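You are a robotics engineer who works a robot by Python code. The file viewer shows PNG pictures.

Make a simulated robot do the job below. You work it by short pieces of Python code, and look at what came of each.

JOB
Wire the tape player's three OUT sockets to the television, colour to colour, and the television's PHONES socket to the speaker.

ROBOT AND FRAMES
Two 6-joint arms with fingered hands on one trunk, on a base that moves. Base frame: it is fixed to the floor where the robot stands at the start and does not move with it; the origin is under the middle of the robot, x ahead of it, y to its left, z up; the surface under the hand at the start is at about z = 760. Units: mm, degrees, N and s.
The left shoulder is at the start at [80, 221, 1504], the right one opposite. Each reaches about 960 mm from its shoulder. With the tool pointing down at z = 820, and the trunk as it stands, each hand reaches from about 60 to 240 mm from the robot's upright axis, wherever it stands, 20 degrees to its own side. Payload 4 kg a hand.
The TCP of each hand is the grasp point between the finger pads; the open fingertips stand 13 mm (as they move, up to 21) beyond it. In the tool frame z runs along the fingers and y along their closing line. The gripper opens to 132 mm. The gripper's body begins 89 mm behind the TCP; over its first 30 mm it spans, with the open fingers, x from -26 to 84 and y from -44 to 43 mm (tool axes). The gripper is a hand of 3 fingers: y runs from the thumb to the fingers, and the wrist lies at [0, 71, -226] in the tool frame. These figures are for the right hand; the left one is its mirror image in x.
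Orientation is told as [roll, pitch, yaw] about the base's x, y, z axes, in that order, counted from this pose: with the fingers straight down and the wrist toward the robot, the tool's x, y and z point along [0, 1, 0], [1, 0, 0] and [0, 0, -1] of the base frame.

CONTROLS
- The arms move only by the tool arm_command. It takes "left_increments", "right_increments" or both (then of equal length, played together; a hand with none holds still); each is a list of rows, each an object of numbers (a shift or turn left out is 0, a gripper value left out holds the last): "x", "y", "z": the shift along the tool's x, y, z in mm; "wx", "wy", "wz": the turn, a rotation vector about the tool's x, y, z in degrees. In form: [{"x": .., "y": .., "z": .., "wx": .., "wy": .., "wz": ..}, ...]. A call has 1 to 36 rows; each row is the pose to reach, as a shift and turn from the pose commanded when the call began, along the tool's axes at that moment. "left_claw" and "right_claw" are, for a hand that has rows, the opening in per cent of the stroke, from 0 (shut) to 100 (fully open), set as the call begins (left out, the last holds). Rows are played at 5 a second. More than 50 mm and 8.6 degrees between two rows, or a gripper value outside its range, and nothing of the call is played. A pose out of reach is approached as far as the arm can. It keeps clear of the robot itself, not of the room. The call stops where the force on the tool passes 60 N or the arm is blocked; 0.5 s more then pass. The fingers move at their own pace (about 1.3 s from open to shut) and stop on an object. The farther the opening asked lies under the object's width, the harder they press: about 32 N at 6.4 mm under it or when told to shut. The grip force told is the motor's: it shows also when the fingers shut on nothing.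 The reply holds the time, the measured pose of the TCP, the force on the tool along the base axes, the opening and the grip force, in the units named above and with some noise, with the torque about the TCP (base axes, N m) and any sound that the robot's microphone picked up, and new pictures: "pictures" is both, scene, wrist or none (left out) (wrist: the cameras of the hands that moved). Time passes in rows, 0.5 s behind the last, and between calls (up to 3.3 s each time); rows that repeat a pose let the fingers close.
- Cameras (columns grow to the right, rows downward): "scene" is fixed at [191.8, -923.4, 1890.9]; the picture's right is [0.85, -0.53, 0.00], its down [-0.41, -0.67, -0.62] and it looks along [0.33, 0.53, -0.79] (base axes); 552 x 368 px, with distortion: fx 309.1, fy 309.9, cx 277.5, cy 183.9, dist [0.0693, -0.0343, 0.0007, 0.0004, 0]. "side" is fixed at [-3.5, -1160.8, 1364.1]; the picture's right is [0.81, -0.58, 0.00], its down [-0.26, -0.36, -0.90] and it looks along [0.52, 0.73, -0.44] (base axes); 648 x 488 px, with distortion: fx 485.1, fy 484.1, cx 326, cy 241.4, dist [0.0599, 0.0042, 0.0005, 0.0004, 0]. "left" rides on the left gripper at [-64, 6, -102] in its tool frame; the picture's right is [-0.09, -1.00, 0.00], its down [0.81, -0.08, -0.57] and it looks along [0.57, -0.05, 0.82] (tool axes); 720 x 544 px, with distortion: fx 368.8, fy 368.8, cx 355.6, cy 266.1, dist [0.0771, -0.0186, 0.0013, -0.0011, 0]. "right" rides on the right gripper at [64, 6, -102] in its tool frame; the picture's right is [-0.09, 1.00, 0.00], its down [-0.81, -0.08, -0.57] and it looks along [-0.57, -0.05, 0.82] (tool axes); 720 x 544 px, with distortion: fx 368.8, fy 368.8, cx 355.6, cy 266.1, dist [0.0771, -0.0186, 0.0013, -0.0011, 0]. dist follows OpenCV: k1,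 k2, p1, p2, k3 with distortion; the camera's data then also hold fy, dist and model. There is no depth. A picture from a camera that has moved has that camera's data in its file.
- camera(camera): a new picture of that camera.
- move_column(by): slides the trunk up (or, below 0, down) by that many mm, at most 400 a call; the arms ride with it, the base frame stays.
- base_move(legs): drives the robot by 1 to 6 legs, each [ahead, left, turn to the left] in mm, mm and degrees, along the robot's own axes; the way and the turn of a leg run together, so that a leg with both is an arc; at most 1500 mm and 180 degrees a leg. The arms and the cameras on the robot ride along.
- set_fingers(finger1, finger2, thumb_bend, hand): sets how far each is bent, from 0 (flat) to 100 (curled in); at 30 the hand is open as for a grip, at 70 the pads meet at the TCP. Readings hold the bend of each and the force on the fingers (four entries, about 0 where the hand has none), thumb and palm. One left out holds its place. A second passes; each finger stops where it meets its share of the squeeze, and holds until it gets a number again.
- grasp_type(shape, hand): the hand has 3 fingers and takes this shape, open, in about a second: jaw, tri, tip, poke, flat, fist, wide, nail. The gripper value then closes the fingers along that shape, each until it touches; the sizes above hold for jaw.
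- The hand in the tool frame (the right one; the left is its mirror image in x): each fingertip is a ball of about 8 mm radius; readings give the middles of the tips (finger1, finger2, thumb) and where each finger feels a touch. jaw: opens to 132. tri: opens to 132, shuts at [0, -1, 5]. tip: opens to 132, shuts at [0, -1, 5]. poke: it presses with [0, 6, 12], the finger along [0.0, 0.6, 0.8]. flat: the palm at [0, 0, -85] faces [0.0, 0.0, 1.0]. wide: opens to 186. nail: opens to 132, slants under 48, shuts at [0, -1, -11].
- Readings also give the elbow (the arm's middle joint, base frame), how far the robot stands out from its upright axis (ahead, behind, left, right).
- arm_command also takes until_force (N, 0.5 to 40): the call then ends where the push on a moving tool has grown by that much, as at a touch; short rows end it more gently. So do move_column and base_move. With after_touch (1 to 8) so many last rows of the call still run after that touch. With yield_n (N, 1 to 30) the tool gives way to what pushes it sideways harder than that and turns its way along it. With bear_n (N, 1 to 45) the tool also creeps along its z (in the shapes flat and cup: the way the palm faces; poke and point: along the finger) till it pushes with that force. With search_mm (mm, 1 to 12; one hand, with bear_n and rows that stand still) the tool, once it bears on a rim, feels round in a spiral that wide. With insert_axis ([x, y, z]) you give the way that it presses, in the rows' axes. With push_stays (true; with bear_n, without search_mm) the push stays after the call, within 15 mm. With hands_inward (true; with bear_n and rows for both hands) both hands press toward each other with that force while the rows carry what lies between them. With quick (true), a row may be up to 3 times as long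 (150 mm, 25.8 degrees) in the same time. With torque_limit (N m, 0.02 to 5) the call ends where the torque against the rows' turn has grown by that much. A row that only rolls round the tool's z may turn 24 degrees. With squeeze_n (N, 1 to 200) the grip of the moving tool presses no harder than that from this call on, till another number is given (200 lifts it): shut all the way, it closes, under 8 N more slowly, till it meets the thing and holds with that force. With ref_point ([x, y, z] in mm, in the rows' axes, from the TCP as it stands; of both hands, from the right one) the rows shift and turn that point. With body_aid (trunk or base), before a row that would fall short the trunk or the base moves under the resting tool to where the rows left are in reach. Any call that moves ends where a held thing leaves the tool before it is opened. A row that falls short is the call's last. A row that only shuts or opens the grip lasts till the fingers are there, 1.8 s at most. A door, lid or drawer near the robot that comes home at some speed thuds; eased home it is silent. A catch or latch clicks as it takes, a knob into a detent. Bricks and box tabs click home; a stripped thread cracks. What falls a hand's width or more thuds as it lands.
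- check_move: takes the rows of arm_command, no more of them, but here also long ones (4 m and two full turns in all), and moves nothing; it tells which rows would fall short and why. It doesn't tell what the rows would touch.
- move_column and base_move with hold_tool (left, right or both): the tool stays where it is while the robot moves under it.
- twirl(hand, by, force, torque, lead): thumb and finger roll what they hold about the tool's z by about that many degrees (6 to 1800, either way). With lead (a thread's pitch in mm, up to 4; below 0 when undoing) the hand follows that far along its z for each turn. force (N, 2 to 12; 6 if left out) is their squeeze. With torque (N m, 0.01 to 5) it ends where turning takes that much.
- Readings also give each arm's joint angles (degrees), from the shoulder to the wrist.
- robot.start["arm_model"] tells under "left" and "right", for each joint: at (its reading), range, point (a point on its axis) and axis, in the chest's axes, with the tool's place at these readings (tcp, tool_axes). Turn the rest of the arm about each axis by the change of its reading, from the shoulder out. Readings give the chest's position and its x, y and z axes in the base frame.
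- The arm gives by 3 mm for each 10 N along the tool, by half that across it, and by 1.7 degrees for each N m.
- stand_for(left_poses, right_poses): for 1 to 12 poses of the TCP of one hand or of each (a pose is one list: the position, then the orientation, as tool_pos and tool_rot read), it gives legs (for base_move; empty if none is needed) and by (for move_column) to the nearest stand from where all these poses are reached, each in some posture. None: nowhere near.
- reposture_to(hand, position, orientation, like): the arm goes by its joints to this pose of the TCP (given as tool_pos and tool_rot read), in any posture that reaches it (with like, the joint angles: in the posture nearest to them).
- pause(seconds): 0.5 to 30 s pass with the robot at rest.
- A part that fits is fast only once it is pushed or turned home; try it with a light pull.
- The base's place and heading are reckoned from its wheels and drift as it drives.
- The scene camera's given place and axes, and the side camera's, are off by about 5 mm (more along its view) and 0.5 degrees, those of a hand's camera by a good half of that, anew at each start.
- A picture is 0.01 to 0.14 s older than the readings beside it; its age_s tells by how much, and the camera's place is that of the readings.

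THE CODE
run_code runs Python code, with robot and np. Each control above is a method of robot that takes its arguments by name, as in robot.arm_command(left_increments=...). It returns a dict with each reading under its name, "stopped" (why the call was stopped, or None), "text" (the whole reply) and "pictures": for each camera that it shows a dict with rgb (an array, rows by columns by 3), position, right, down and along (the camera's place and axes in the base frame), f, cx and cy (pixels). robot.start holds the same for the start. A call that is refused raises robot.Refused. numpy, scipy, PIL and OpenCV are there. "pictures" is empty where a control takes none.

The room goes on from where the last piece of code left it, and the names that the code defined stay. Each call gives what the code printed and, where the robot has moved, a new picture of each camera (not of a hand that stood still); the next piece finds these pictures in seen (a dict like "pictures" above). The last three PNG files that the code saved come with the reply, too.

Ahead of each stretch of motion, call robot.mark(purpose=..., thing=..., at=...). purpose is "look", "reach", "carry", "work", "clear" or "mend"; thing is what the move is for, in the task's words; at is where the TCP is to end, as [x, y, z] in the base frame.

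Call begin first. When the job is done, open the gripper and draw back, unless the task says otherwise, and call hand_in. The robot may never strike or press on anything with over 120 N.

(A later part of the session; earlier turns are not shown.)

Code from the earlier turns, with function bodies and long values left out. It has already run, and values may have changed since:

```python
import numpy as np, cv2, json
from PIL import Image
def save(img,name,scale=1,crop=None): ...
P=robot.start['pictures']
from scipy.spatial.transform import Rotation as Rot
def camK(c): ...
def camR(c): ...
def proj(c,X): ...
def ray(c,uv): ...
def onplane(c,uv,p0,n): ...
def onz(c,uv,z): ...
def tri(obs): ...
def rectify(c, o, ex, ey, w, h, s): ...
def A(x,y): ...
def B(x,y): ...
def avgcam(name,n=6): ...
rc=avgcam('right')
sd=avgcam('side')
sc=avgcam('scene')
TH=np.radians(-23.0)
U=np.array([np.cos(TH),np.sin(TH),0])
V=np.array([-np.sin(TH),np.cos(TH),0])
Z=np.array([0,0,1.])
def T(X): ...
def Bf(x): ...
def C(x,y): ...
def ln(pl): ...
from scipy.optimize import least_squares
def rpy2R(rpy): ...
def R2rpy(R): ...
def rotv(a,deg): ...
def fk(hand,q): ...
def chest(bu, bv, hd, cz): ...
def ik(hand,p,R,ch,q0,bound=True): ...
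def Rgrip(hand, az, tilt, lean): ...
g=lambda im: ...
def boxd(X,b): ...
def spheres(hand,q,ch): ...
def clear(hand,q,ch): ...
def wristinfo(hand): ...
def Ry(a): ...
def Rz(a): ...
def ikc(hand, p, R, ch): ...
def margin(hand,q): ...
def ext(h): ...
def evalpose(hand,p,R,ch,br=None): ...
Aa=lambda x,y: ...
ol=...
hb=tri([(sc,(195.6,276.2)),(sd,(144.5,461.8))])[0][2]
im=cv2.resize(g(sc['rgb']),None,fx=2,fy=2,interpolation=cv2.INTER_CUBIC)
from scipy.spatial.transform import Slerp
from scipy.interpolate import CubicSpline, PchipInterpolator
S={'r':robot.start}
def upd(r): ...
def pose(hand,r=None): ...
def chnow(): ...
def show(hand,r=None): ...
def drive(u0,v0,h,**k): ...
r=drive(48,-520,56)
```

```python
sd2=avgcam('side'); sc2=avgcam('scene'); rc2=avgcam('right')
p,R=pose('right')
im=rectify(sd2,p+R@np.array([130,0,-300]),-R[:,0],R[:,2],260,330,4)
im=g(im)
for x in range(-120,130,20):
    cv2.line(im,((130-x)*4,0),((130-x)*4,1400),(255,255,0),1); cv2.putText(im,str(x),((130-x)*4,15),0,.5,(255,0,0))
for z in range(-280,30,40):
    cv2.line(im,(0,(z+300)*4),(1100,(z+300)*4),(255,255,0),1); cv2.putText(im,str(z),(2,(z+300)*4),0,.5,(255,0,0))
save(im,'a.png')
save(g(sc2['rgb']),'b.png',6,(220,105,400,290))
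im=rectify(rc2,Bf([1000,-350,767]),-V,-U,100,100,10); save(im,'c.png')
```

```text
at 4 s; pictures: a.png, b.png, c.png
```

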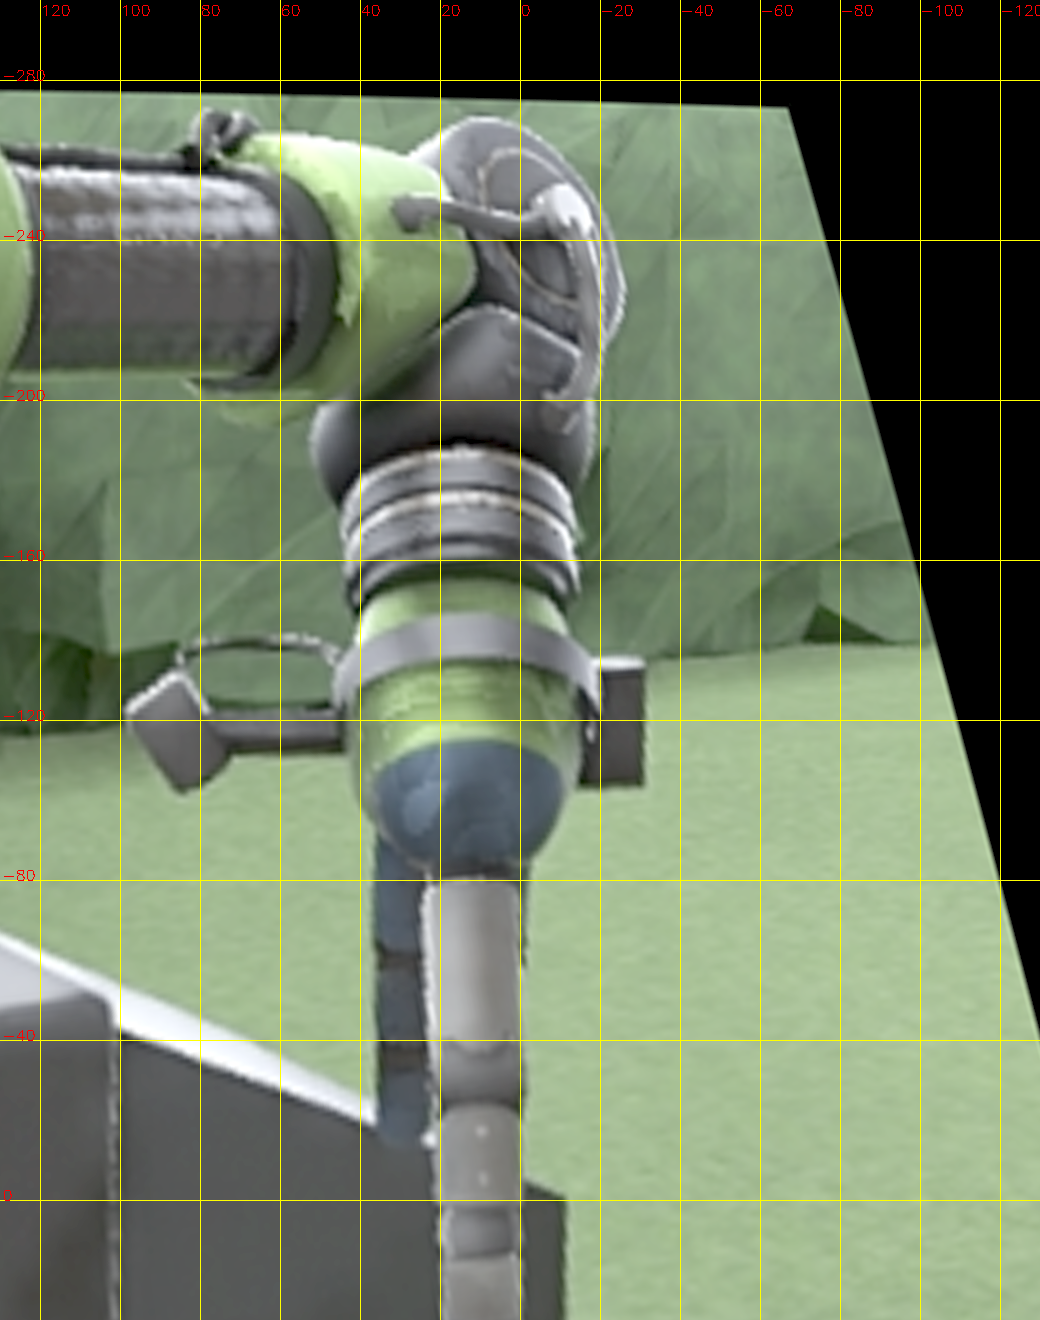

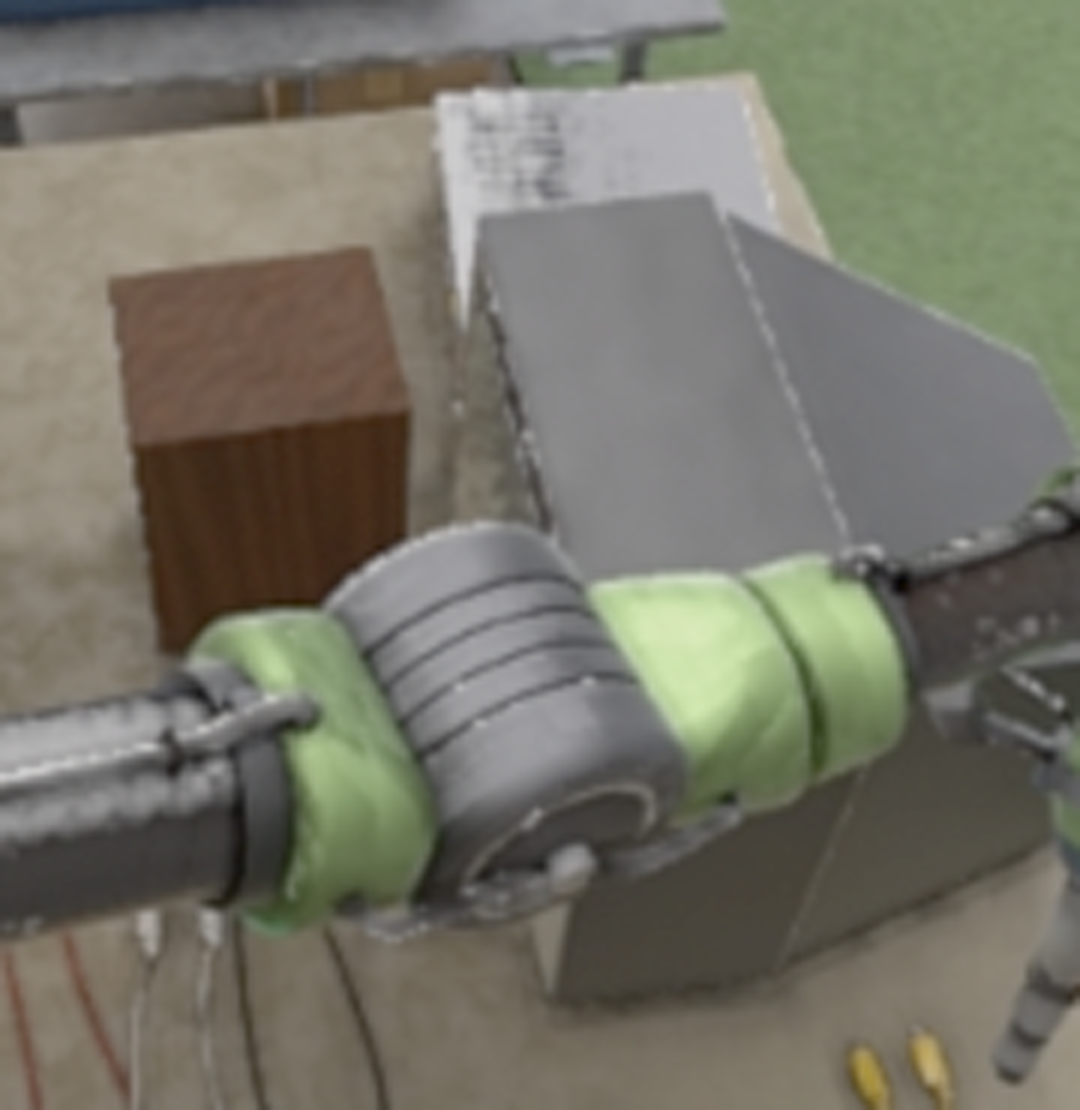

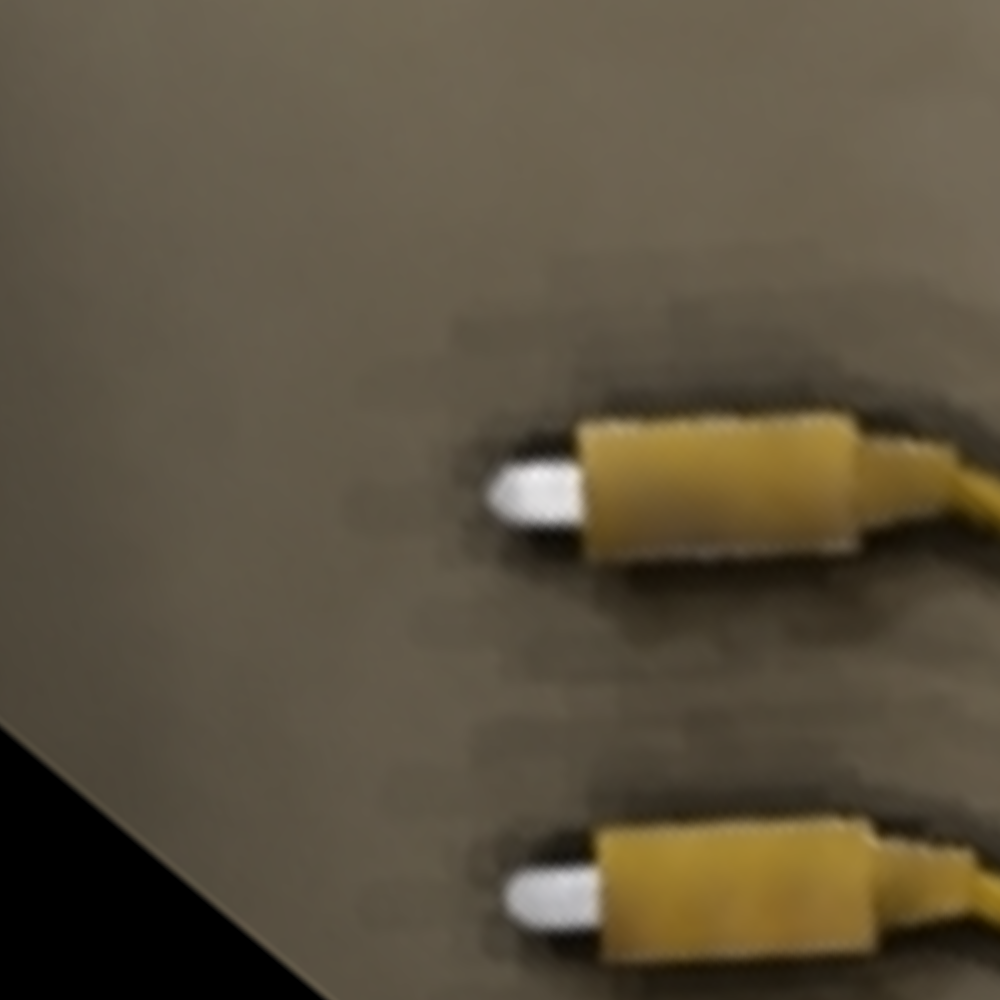

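```python
def mkpath(p0,R0_,wps,step=30,astep=6,ease=True,nmin=2):
    Ps=np.array([p0]+[w[0] for w in wps],float); Rs=Rot.from_matrix(np.array([R0_]+[w[1] for w in wps]))
    seg=np.maximum(np.linalg.norm(np.diff(Ps,axis=0),axis=1)/step,np.degrees((Rs[:-1].inv()*Rs[1:]).magnitude())/astep)
    s=np.r_[0,np.cumsum(np.maximum(seg,1e-3))]
    f=PchipInterpolator(s,Ps); sl=Slerp(s,Rs)
    n=max(nmin,int(np.ceil(s[-1]))+(2 if ease and s[-1]>2 else 0))
    if ease and n>=4:
        w=np.ones(n); w[0]=.5; w[-1]=.35; w[-2]=.75; t=np.cumsum(w)/w.sum()*s[-1]
    else: t=np.linspace(0,s[-1],n+1)[1:]
    t=np.clip(t,0,s[-1])
    return list(zip(f(t),sl(t).as_matrix()))
def torows(p0,R0_,path):
    rows=[]
    for p,R in path:
        d=R0_.T@(p-p0); w=np.degrees(Rot.from_matrix(R0_.T@R).as_rotvec())
        rows.append(dict(zip(('x','y','z','wx','wy','wz'),[round(float(a),3) for a in np.r_[d,w]])))
    return rows
OFF=np.zeros(3)   # odometry drift: reckoned minus first-frame table coords
def checkpath(hand,path,ch=None,verbose=False):
    ch=ch or chnow(); q=np.array(S['r'][hand+'_joint angles']); worst=[1e9,0,(1e9,),0]
    chs=(ch[0]-Bf(OFF),ch[1])
    for i,(p,R) in enumerate(path):
        sols,D=ikc(hand,p,R,ch)
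        if not sols: print('row',i,'out of reach',round(D)); worst[1]=max(worst[1],D); continue
        qn=min(sols,key=lambda a:np.abs(a-q).sum()); c=clear(hand,qn,chs)
        worst=[min(worst[0],margin(hand,qn)),max(worst[1],D),min(worst[2],c),max(worst[3],np.abs(qn-q).max())]; q=qn
        if verbose: print(i,T(p),qn,round(D),c)
    print('path n',len(path),'margin %.1f Dmax %.0f'%(worst[0],worst[1]),'clear',worst[2],'maxdq %.1f'%worst[3],'end q',q)
    return worst
def go(hand,wps,step=30,astep=6,claw=None,dry=False,hold=0,ease=True,verbose=False,nmin=2,**k):
    p0,R0_=pose(hand); path=mkpath(p0,R0_,[(Bf(p),R) for p,R in wps],step,astep,ease,nmin)
    checkpath(hand,path,verbose=verbose)
    if dry: return
    path+= [path[-1]]*hold
    assert len(path)<=36,len(path)
    kw={hand+'_increments':torows(p0,R0_,path)}
    if claw is not None: kw[hand+'_claw']=claw
    r=upd(robot.arm_command(**kw,**k)); show(hand); return r
def mark(purpose,thing,at): robot.mark(purpose=purpose,thing=thing,at=[round(float(a),1) for a in Bf(at)])
OFF=np.array([1,-18,0.])
Rp=Rgrip('right',92.5,12,0)
go('right',[([912,-445,1083],Rp)],astep=7,dry=True,verbose=True)
cp,cR=chnow()
for dz in (-100,-200,-254):
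    ch=(cp+[0,0,dz],cR); s,D=ikc('right',Bf([912,-445,1083+dz]),Rp,ch); print(s[0],D,clear('right',s[0],(ch[0]-Bf(OFF),cR)))
s,D=ikc('right',Bf([912,-433,775]),Rp,ch); print(s[0],D,clear('right',s[0],(ch[0]-Bf(OFF),cR)))
s,D=ikc('right',Bf([706,-54,792]),Rgrip('right',0,13,25),ch); print(s[0],D,clear('right',s[0],(ch[0]-Bf(OFF),cR)))
```

```text
0 [ 913.4 -467.6 1083.1] [  41.4   63.     0.    23.6  -29.5 -114.   -50.1] 717 (91.3, 'tv', 'cam')
1 [ 913.3 -466.4 1083.1] [  40.9   58.4    0.    33.   -32.7 -114.4  -58. ] 709 (95.1, 'tv', 'cam')
2 [ 913.3 -465.2 1083.1] [  40.5   55.1    0.    39.6  -35.1 -113.2  -65. ] 700 (99.4, 'tv', 'cam')
3 [ 913.2 -464.1 1083.1] [  40.2   52.3    0.    45.   -36.7 -111.2  -71.5] 691 (100.8, 'tv', 'body')
4 [ 913.1 -462.9 1083.1] [  40.    49.9    0.    49.8  -37.8 -108.7  -77.7] 682 (100.6, 'tv', 'body')
5 [ 913.  -461.7 1083.1] [  39.9   47.6    0.    54.   -38.2 -106.   -83.6] 673 (100.6, 'tv', 'body')
6 [ 913.  -460.5 1083.1] [  39.8   45.6    0.    57.9  -38.1 -103.   -89.3] 664 (100.9, 'tv', 'body')
7 [ 912.9 -459.3 1083.1] [ 39.9  43.7   0.   61.4 -37.4 -99.8 -94.9] 655 (101.3, 'tv', 'body')
8 [ 912.8 -458.1 1083.1] [  40.1   42.     0.    64.6  -36.3  -96.6 -100.4] 647 (101.8, 'tv', 'body')
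9 [ 912.8 -457.  1083.1] [  40.3   40.4    0.    67.4  -34.6  -93.4 -105.9] 639 (102.5, 'tv', 'body')
10 [ 912.7 -455.8 1083. ] [  40.7   38.9    0.    70.   -32.5  -90.1 -111.4] 631 (103.4, 'tv', 'body')
11 [ 912.6 -454.6 1083. ] [  41.1   37.6    0.    72.2  -29.9  -87.  -117. ] 624 (104.4, 'tv', 'body')
12 [ 912.5 -453.4 1083. ] [  41.7   36.5    0.    74.2  -26.8  -83.9 -122.7] 618 (105.4, 'tv', 'body')
13 [ 912.5 -452.2 1083. ] [  42.3   35.5    0.    75.8  -23.4  -81.  -128.6] 613 (106.6, 'tv', 'body')
14 [ 912.4 -451.  1083. ] [  43.    34.7    0.    77.1  -19.5  -78.4 -134.7] 608 (107.7, 'tv', 'body')
15 [ 912.3 -449.9 1083. ] [  43.8   34.     0.    78.   -15.2  -76.  -141. ] 605 (108.9, 'tv', 'body')
16 [ 912.2 -448.7 1083. ] [  44.6   33.6    0.    78.7  -10.6  -74.  -147.6] 603 (110.1, 'tv', 'body')
17 [ 912.2 -447.5 1083. ] [  45.4   33.3    0.    79.    -5.7  -72.4 -154.3] 602 (111.2, 'tv', 'body')
18 [ 912.1 -446.3 1083. ] [  46.3   33.2    0.    78.9   -0.5  -71.1 -161.2] 602 (112.3, 'tv', 'body')
19 [ 912.  -445.4 1083. ] [  46.9   33.2    0.    78.7    3.4  -70.5 -166.5] 603 (113.0, 'tv', 'body')
20 [ 912. -445. 1083.] [  47.2   33.3    0.    78.5    5.3  -70.3 -169. ] 603 (112.2, 'tv', 'body')
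path n 21 margin 0.6 Dmax 717 clear (91.3, 'tv', 'cam') maxdq 9.4 end q [  47.2   33.3    0.    78.5    5.3  -70.3 -169. ]
[  47.2   33.3    0.    78.5    5.3  -70.3 -169. ] 603.4682839705273 (82.3, 'tv', 'neck')
[  47.2   33.3    0.    78.5    5.3  -70.3 -169. ] 603.4682839705273 (81.6, 'tv', 'neck')
[  47.2   33.3    0.    78.5    5.3  -70.3 -169. ] 603.4682839705273 (81.6, 'tv', 'neck')
[  46.    31.8    0.    71.9    4.7  -62.1 -168.6] 625.273601643139 (69.5, 'tv', 'neck')
[   2.9   42.5    0.    57.5  -18.2 -105.8  -33.8] 665.2008034418657 (-17.5, 'spk', 'wrist')
at 4 s; pictures: none, as the robot has not moved
```

```python
mark('reach','yellow lead, first plug',[910,-432,775])
Rp=Rgrip('right',91,12,0)
go('right',[([911,-443,1083],Rp)],astep=7,claw=19)
r=upd(robot.move_column(by=-254)); show('right'); print(r['chest position'],r['left_tool_pos'])
```

```text
path n 20 margin 0.6 Dmax 717 clear (91.4, 'tv', 'cam') maxdq 9.6 end q [  46.8   33.1    0.    79.     3.9  -70.4 -167.1]
t 8.8 stop: None | T pos [ 909.  -441.  1086.4] F(T) [-0.5  0.5  0.2] M [-0.03, 0.04, -0.03] open 25.4 grip 0.1
   q [47.1, 32.5, 0.0, 80.7, 3.9, -71.8, -167.1] tips [[12.1, 19.6, 5.1], [-11.7, 20.5, 4.6], [-0.3, -21.2, 4.6]] ff [0.0, 0.0, 0.0, 0.0, 0.0, 0.1] bend [63.0, 63.0, 62.0]
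   > right joints allow a turn about the tool's z of: [110.0, 0.0]
t 12.3 stop: None | T pos [ 907.8 -441.8  832.7] F(T) [-0.   0.3  0.2] M [0.02, -0.02, 0.01] open 25.4 grip 0.0
   q [47.0, 32.7, 0.0, 80.6, 3.9, -71.8, -167.0] tips [[12.1, 19.6, 5.1], [-11.7, 20.5, 4.6], [-0.3, -21.2, 4.6]] ff [0.0, 0.0, 0.0, 0.1, 0.0, 0.0] bend [63.0, 63.0, 62.0]
[-153.9, -501.0, 1249.1] [-87.4, 355.7, 830.3]
at 12 s; pictures: scene, right, left, side
```

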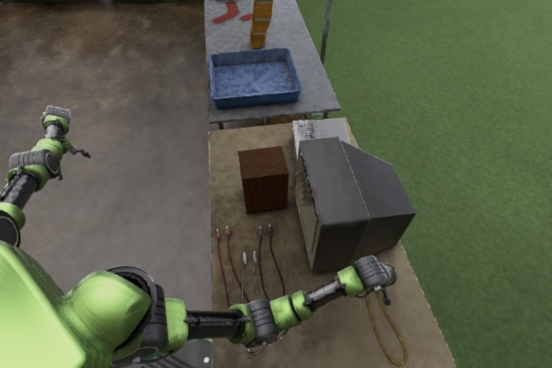

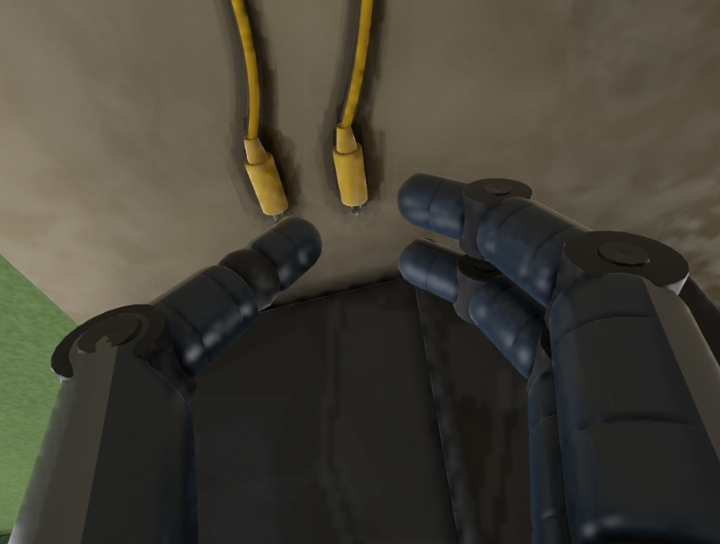

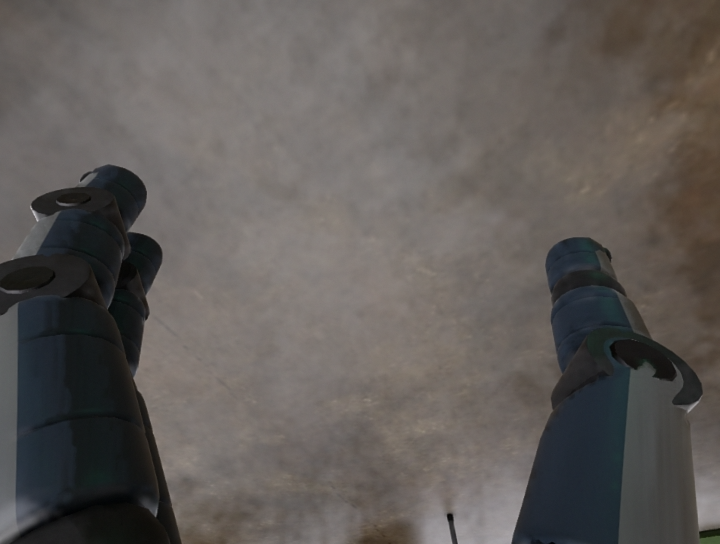

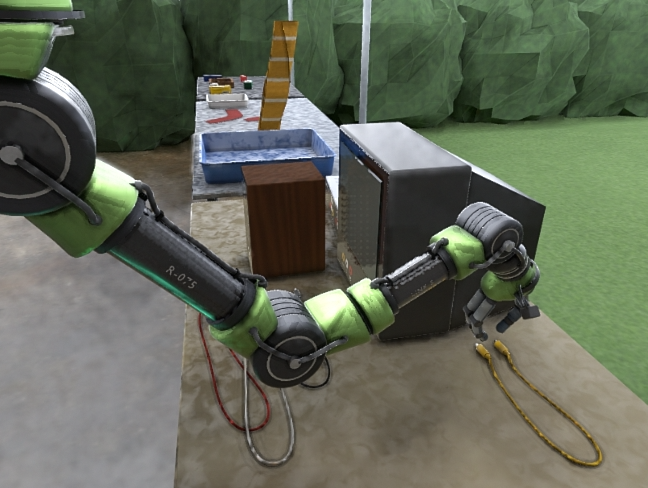

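```python
rc3=avgcam('right'); 
p,R=pose('right')
def cam_in_tool(c,p,R): return R.T@(c['position']-p), camR(c)@R
print(cam_in_tool(rc3,p,R)[0].round(2).tolist(),cam_in_tool(rc3,p,R)[1].round(4).tolist())
print(cam_in_tool(rc,*pose('right',robot.start))[0].round(2).tolist(),cam_in_tool(rc,*pose('right',robot.start))[1].round(4).tolist())
def circ3(cen,rad,cpos,n=60):
    d=cen-cpos; D=np.linalg.norm(d); d=d/D; a=np.cross(d,[0.3,0.5,0.8]);a/=np.linalg.norm(a);b=np.cross(d,a)
    t=np.linspace(0,2*np.pi,n); rr=rad*np.sqrt(1-rad**2/D**2)
    return cen-d*rad**2/D+rr*(np.outer(np.cos(t),a)+np.outer(np.sin(t),b))
def view(c,crop,s,curves=(),name='a.png',gam=.6,grid=0):
    x0,y0,x1,y1=crop; im=cv2.resize(np.ascontiguousarray(c['rgb'][y0:y1,x0:x1]),None,fx=s,fy=s,interpolation=cv2.INTER_CUBIC)
    im=(255*(im/255.)**gam).astype(np.uint8)
    for X,col in curves:
        q=(proj(c,X)-[x0,y0]+.5)*s-.5
        if len(q)==1: cv2.drawMarker(im,tuple(int(round(a)) for a in q[0]),col,cv2.MARKER_CROSS,12,1)
        else: cv2.polylines(im,[np.round(q*16).astype(np.int32)],False,col,1,cv2.LINE_AA,4)
    Image.fromarray(im).save(name)
    return lambda x,y:(x0+(x+.5)/s-.5,y0+(y+.5)/s-.5)
tips=np.array(S['r']['right_fingertips'])
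view(rc3,(230,110,480,320),5,[(circ3(p+R@t,8,rc3['position']),(255,0,0)) for t in tips])
p0,R0s=pose('right',robot.start); tips0=np.array(robot.start['right_fingertips'])
view(rc,(540,130,680,300),6,[(circ3(p0+R0s@t,8,rc['position']),(255,0,0)) for t in tips0],'b.png')
view(rc,(60,200,200,340),6,[(circ3(p0+R0s@t,8,rc['position']),(255,0,0)) for t in tips0],'c.png')
```

```text
[66.1, 7.18, -102.84] [[-0.0945, 0.9955, 0.0004], [-0.8147, -0.0771, -0.5747], [-0.5721, -0.0546, 0.8184]]
[64.5, 5.52, -101.91] [[-0.0909, 0.9959, -0.001], [-0.8145, -0.0749, -0.5752], [-0.5729, -0.0515, 0.818]]
at 12 s; pictures: a.png, b.png, c.png
```

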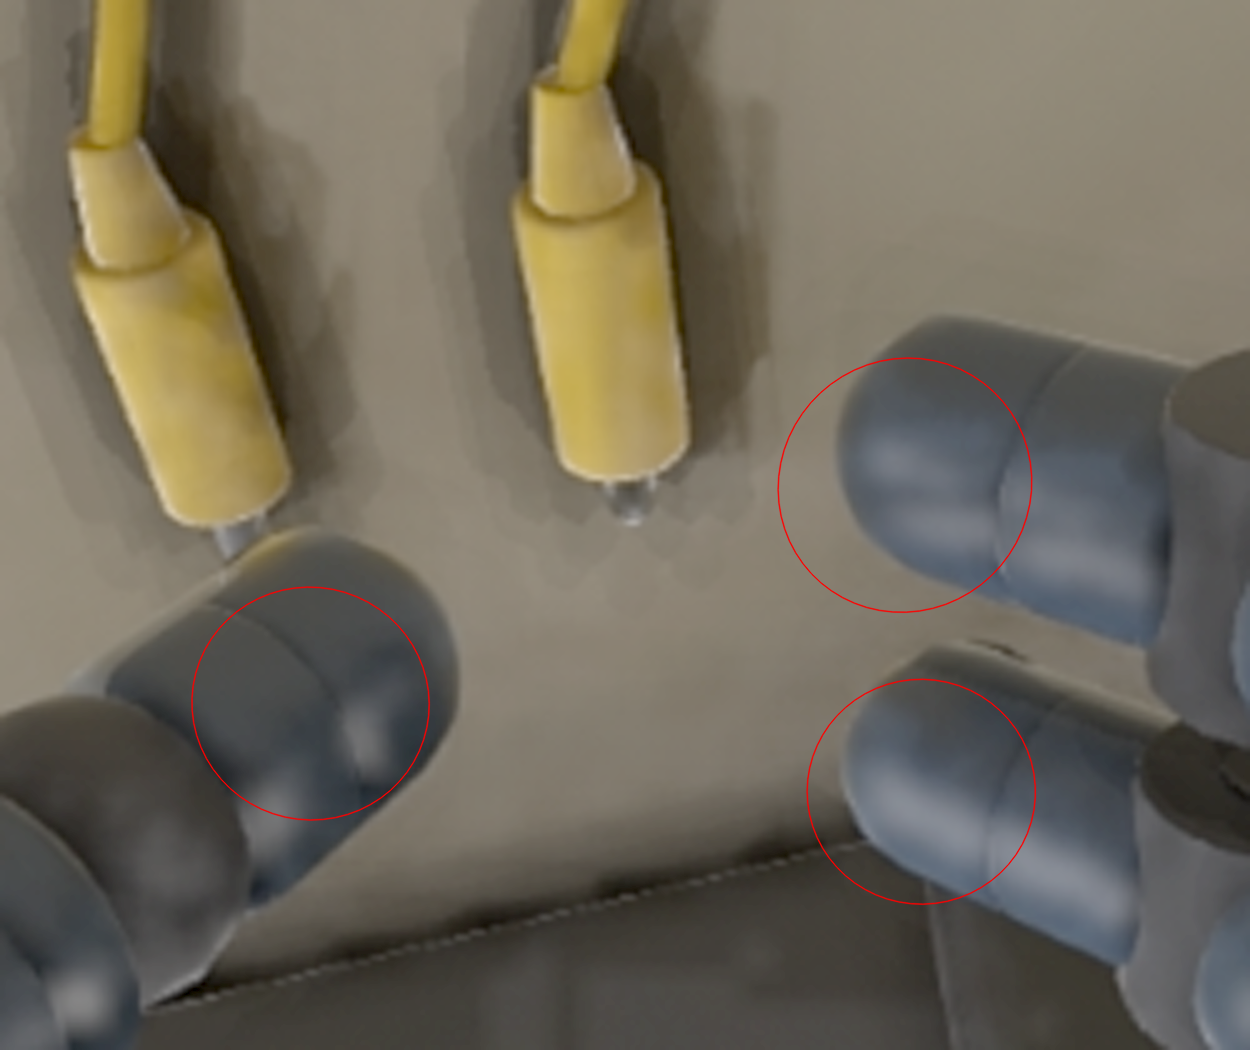

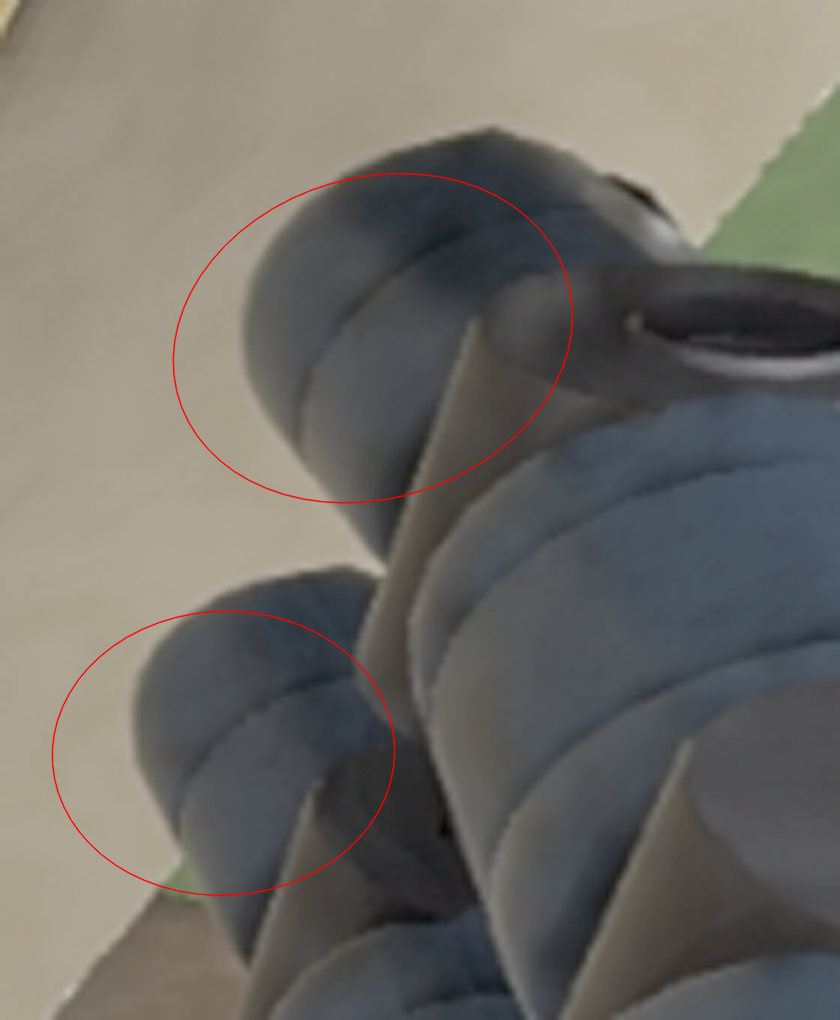

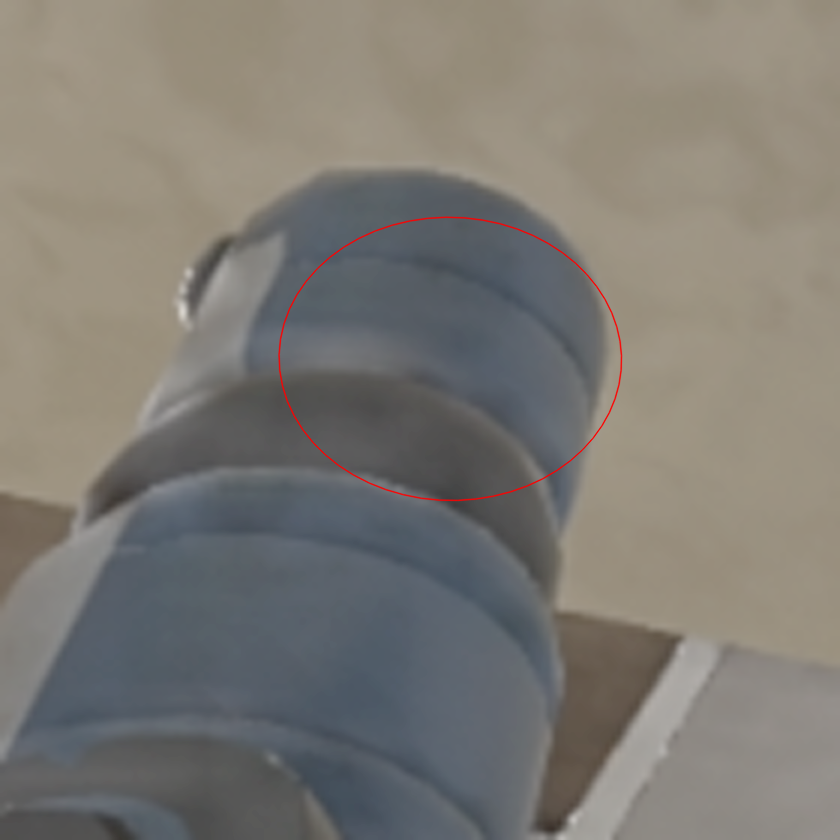

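```python
MOUNT={}
for h in ('left','right'):
    MOUNT[h]=cam_in_tool(P[h],*pose(h,robot.start)); print(h,MOUNT[h][0].round(2).tolist(),MOUNT[h][1].round(4).tolist())
def tool_from_cam(hand,c):
    t,M=MOUNT[hand]; R=camR(c).T@M; return c['position']-R@t,R
for i in range(5):
    rr=robot.camera(camera='right'); c=rr['pictures']['right']; p,R=tool_from_cam('right',c); print(T(p),R2rpy(R),c['age_s'])
print(rr.keys()); print(T(tool_from_cam('right',seen['right'])[0]))
p,R=tool_from_cam('right',rc3)
view(rc3,(230,110,480,320),5,[(circ3(p+R@t,8,rc3['position']),(255,0,0)) for t in tips])
```

```text
left [-63.3, 7.22, -103.61] [[-0.0934, -0.9956, 0.0013], [0.8147, -0.0772, -0.5747], [0.5723, -0.0526, 0.8184]]
right [64.5, 5.52, -101.91] [[-0.0909, 0.9959, -0.001], [-0.8145, -0.0749, -0.5752], [-0.5729, -0.0515, 0.818]]
[ 906.5 -443.7  833.2] [-11.9   0.  157.6] 0.12
[ 906.5 -443.7  833.2] [-11.9   0.  157.6] 0.12
[ 906.5 -443.7  833.2] [-11.9   0.  157.6] 0.12
[ 906.5 -443.7  833.2] [-11.9   0.  157.6] 0.12
[ 906.5 -443.7  833.2] [-11.9   0.  157.6] 0.12
dict_keys(['stopped', 'text', 'taken', 'pictures'])
[ 906.5 -443.7  833.2]
at 12 s; pictures: a.png
```

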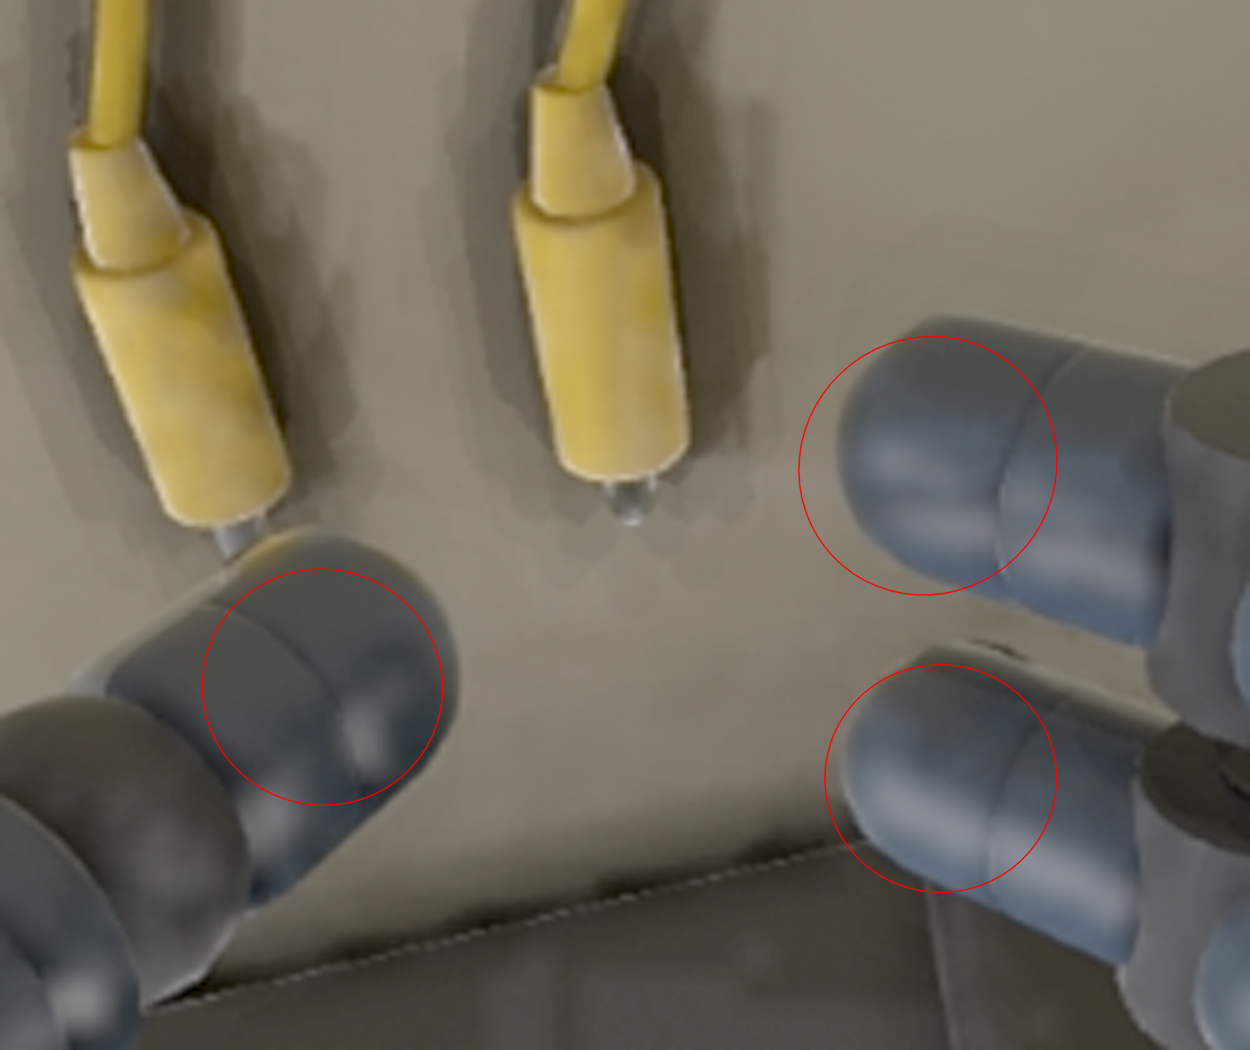

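```python
def mkmount(s):
    t=np.array([s*64,6,-102.]); a=np.array([-s*.5727,-.053,.818]);a/=np.linalg.norm(a); r=np.array([-.0925,s*.9957,0]); r-=a*(r@a); r/=np.linalg.norm(r)
    return t,np.array([r,np.cross(a,r),a])
MOUNT={'right':mkmount(1),'left':mkmount(-1)}; print(MOUNT['left'][1].round(3).tolist())
CORR={'right':np.array([-1.5,1.3,0,0,0,0.]),'left':np.zeros(6)}  # camera-frame shift, camera-frame rotvec(deg)
def fix(hand,c,corr=None):
    corr=CORR[hand] if corr is None else corr
    c0=c.get('raw',c); d=dict(c0); d['raw']=c0; R=camR(c0)
    d['tool']=tool_from_cam(hand,c0); d['hand']=hand
    d['position']=c0['position']+R.T@corr[:3]
    Rn=Rot.from_rotvec(np.radians(corr[3:])).as_matrix().T@R
    d['right'],d['down'],d['along']=Rn
    return d
PICS={}
def snap(hand,name,n=4):
    c=fix(hand,avgcam(hand,n)); PICS[name]=c; return c
def pose(hand,r=None):
    if r is not None: return np.array(r[hand+'_tool_pos'],float),rpy2R(r[hand+'_tool_rot'])
    return tool_from_cam(hand,robot.camera(camera=hand)['pictures'][hand])
def dirf(az,el): return rotv(Z,az)@(np.cos(np.radians(el))*U+np.sin(np.radians(el))*Z)
def circle(cen,ax,rad,n=120):
    a=np.cross(ax,[0.01,0.02,1]);a/=np.linalg.norm(a);b=np.cross(ax,a);t=np.linspace(0,2*np.pi,n)
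    return cen+rad*(np.outer(np.cos(t),a)+np.outer(np.sin(t),b))
PL={'r':7.,'L':27.,'pin':10.,'pr':3.25,'rel':10.}
def plugcurves(F,f,c,pl=None):
    pl=pl or PL; r,L=pl['r'],pl['L']; out=[circle(F,f,r),circle(F-f*L,f,r),circle(F-f*(L+pl['rel']),f,3.1)]
    d=c['position']-F; d-=f*(d@f); D=np.linalg.norm(d); d/=D; n=np.cross(f,d)
    for rr,a,b in ((r,0,-L),(pl['pr'],0,pl['pin']-3)):
        for s in (1,-1):
            o=d*rr*rr/D+s*n*rr*np.sqrt(1-rr*rr/D/D); out.append(np.array([F+o+f*a,F+o+f*b]))
    out.append(circ3(F+f*(pl['pin']-pl['pr']),pl['pr'],c['position']))
    return [(o,(255,0,0)) for o in out]
def d2curve(c,uv,X):
    q=proj(c,X); out=[]
    for p in np.atleast_2d(uv):
        a,b=q[:-1],q[1:]; e=b-a; t=np.clip(((p-a)*e).sum(1)/(e*e).sum(1),0,1); d=p-(a+e*t[:,None]); i=(d*d).sum(1).argmin()
        out.append((e[i,0]*d[i,1]-e[i,1]*d[i,0])/np.linalg.norm(e[i]))
    return np.array(out)
def plugres(c,F,f,obs,pl=None):
    pl=pl or PL; res=[]
    for key,rad in (('S',pl['r']),('PS',pl['pr'])):
        if obs.get(key):
            r=ray(c,obs[key]); n=np.cross(r,f); n/=np.linalg.norm(n,axis=1,keepdims=True)
            res+=list((np.abs(n@(F-c['position']))-rad)*c['f']/np.linalg.norm(F-c['position']))
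    if obs.get('F'): res+=list(d2curve(c,obs['F'],circle(F,f,pl['r'])))
    if obs.get('B'): res+=list(d2curve(c,obs['B'],circle(F-f*pl['L'],f,pl['r'])))
    if obs.get('E'): res+=list(d2curve(c,obs['E'],circle(F-f*(pl['L']+pl['rel']),f,3.1)))
    if obs.get('T'): res+=list(d2curve(c,obs['T'],circ3(F+f*(pl['pin']-pl['pr']),pl['pr'],c['position'])))
    return np.array(res)
def conv(o,m): return {k:[m(*p) for p in v] for k,v in o.items()}
c=fix('right',rc3); PICS['y_pre']=c
m=lambda x,y:(230+(x+.5)/5-.5,110+(y+.5)/5-.5)
o1=conv({'S':[(516,220),(535,330),(556,450),(660,190),(674,300),(688,420)],'F':[(565,466),(590,478),(620,480),(655,473),(682,453)],'B':[(530,212),(560,221),(595,218),(630,202),(652,178)],'T':[(632,526)]},m)
o2=conv({'S':[(75,275),(115,380),(160,495),(215,225),(250,340),(288,465)],'F':[(175,518),(205,526),(245,519),(278,498)],'B':[(90,272),(125,278),(165,263),(200,232)]},m)
for zc in (764,767,770):
  for o,x0 in ((o1,[910,-410,92]),(o2,[950,-410,92])):
    s=least_squares(lambda x:plugres(c,Bf([x[0],x[1],zc]),dirf(x[2],0),o,dict(PL,r=x[3],L=x[4],pin=x[5])),x0+[7,27,10]); print(zc,np.round(s.x,2).tolist(),np.abs(s.fun).max().round(2))
cv=[]
for o,x0 in ((o1,[910,-410,92]),(o2,[950,-410,92])):
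    s=least_squares(lambda x:plugres(c,Bf([x[0],x[1],767]),dirf(x[2],0),o),x0); print(s.x); cv+=plugcurves(Bf([s.x[0],s.x[1],767]),dirf(s.x[2],0),c)
p,R=c['tool']
view(c,(230,110,480,320),5,cv+[(circ3(p+R@t,8,c['position']),(0,255,0)) for t in tips])
c2=fix('right',rc2); save(rectify(c2,Bf([970,-390,767]),-V,-U,70,80,14),'b.png')
```

```text
[[-0.092, -0.996, 0.0], [0.815, -0.076, -0.575], [0.573, -0.053, 0.818]]
764 [910.11, -411.86, 92.22, 7.01, 23.07, 10.7] 5.32
764 [952.09, -409.69, 92.54, 6.77, 29.17, 10.0] 0.94
767 [909.98, -414.07, 92.22, 6.88, 22.63, 10.48] 5.32
767 [951.48, -411.42, 90.15, 6.11, 25.47, 10.0] 5.81
770 [909.77, -408.24, 91.66, 6.86, 30.14, 10.52] 5.32
770 [950.22, -414.32, 91.96, 6.63, 22.34, 10.0] 3.67
[ 909.5 -411.    93. ]
[ 951.1 -413.2   93.2]
at 12 s; pictures: a.png, b.png
```

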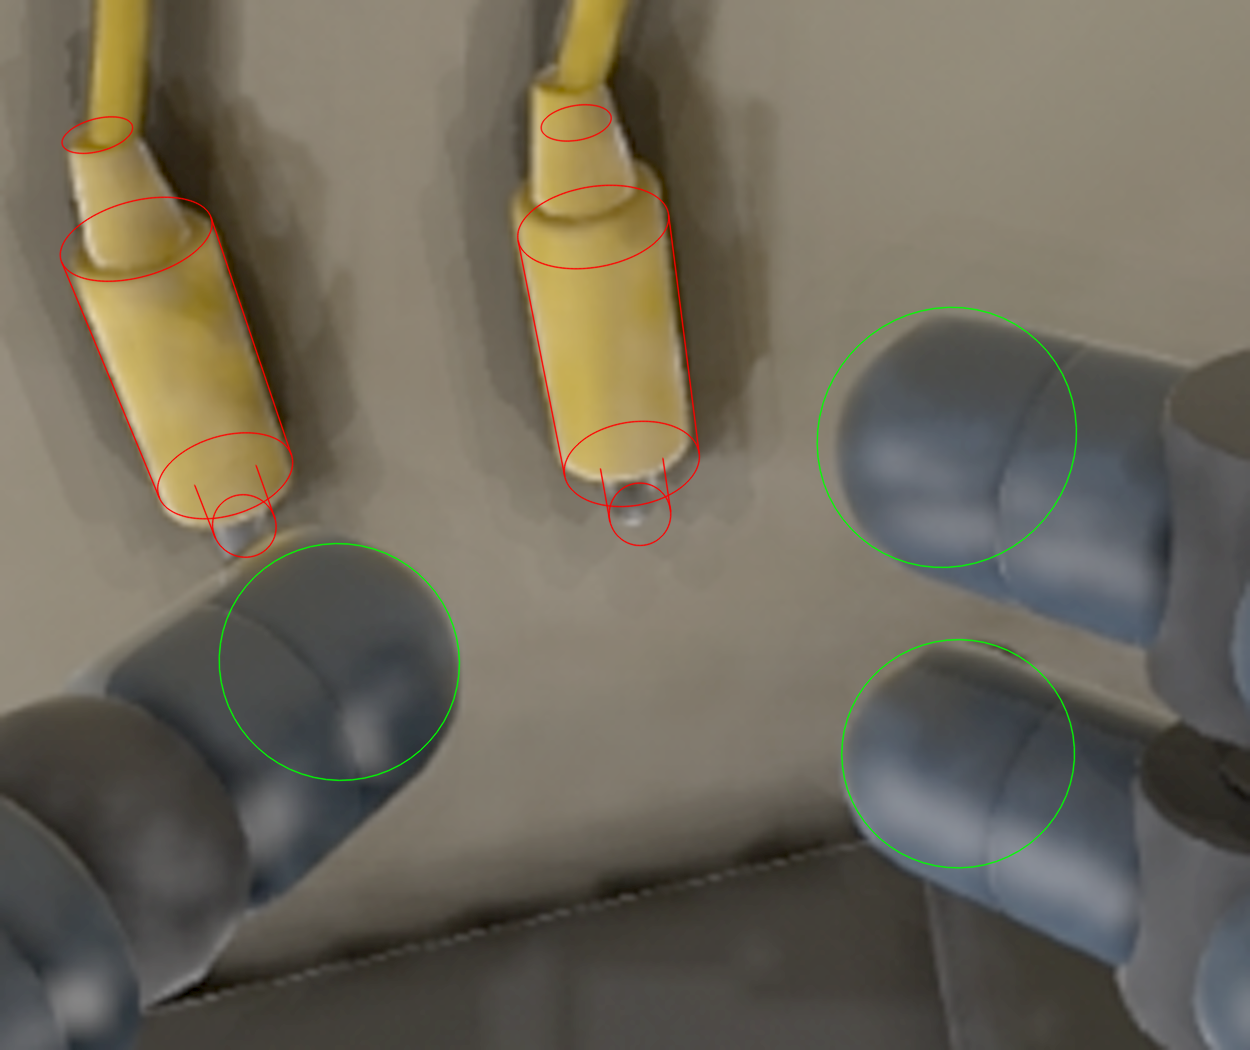

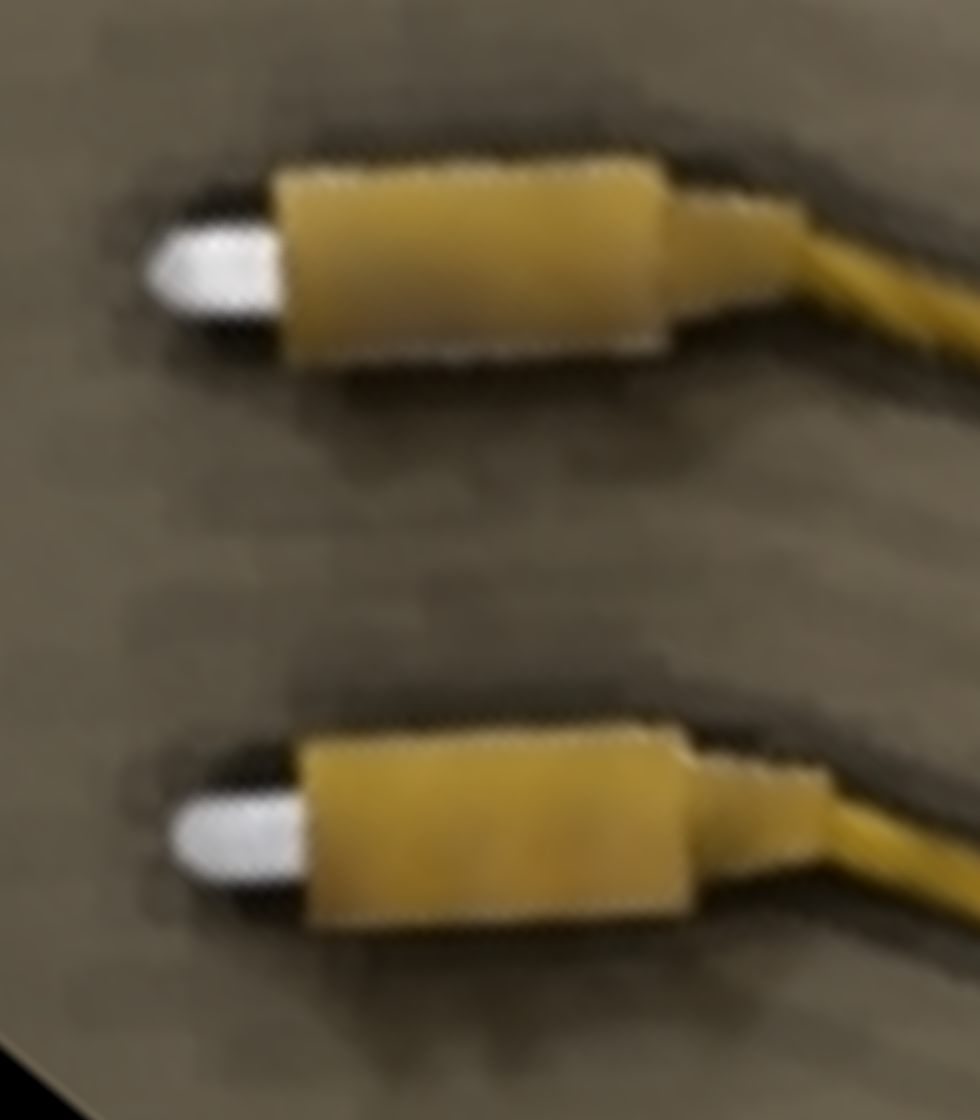

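```python
def arc(cen,f,rad,c,span=115,n=50):
    d=c['position']-cen; d-=f*(d@f); d/=np.linalg.norm(d); b=np.cross(f,d); t=np.radians(np.linspace(-span,span,n))
    return cen+rad*(np.outer(np.cos(t),d)+np.outer(np.sin(t),b))
def plugres(c,F,f,obs,pl=None):
    pl=pl or PL; res=[]
    for key,rad in (('S',pl['r']),('PS',pl['pr'])):
        if obs.get(key):
            r=ray(c,obs[key]); n=np.cross(r,f); n/=np.linalg.norm(n,axis=1,keepdims=True)
            res+=list((np.abs(n@(F-c['position']))-rad)*c['f']/np.linalg.norm(F-c['position']))
    if obs.get('F'): res+=list(d2curve(c,obs['F'],arc(F,f,pl['r'],c)))
    if obs.get('B'): res+=list(d2curve(c,obs['B'],arc(F-f*pl['L'],f,pl['r'],c)))
    if obs.get('E'): res+=list(d2curve(c,obs['E'],arc(F-f*(pl['L']+pl['rel']),f,3.1,c)))
    if obs.get('T'):
        cen=F+f*(pl['pin']-pl['pr']); r=ray(c,obs['T']); d=cen-c['position']
        res+=list((np.linalg.norm(np.cross(r,d),axis=1)-pl['pr'])*c['f']/np.linalg.norm(d))
    return np.array(res)
for zc in (764,767,770):
  for o,x0 in ((o1,[910,-412,92]),(o2,[951,-411,92])):
    s=least_squares(lambda x:plugres(c,Bf([x[0],x[1],zc]),dirf(x[2],0),o,dict(PL,r=x[3],L=x[4],pin=x[5])),x0+[7,27,10]); print(zc,np.round(s.x,2).tolist(),np.abs(s.fun).max().round(2))
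```

```text
764 [910.19, -411.7, 92.68, 6.86, 29.28, 10.54] 0.57
764 [952.09, -409.7, 92.53, 6.77, 29.18, 10.0] 0.95
767 [910.06, -413.91, 92.68, 6.73, 28.72, 10.32] 0.57
767 [951.16, -411.94, 92.53, 6.64, 28.62, 10.0] 0.95
770 [909.93, -416.12, 92.68, 6.6, 28.16, 10.1] 0.57
770 [950.22, -414.19, 92.53, 6.51, 28.06, 10.0] 0.95
at 12 s; pictures: none, as the robot has not moved
```

```python
PL.update(r=6.5,L=28.)
Rp=Rgrip('right',92.5,12,0)
r=go('right',[([910.5,-436.3,783],Rp)],step=14,claw=16)
```

```text
path n 6 margin 3.1 Dmax 621 clear (72.8, 'tv', 'neck') maxdq 1.7 end q [  46.4   31.9    0.    73.1    5.   -63.5 -168.9]
t 14.2 stop: None | T pos [ 911.  -435.3  782.4] F(T) [0.8 0.1 0. ] M [0.02, 0.04, 0.02] open 21.1 grip 0.1
   q [46.6, 31.8, 0.0, 73.4, 5.4, -64.1, -169.5] tips [[12.4, 17.6, 4.1], [-11.4, 18.1, 6.3], [-0.1, -19.9, 3.9]] ff [0.1, 0.0, 0.0, 0.1, 0.0, 0.0] bend [64.0, 64.0, 64.0]
   > right joints allow a turn about the tool's z of: [110.0, 0.0]
at 14 s; pictures: scene, right, side
```

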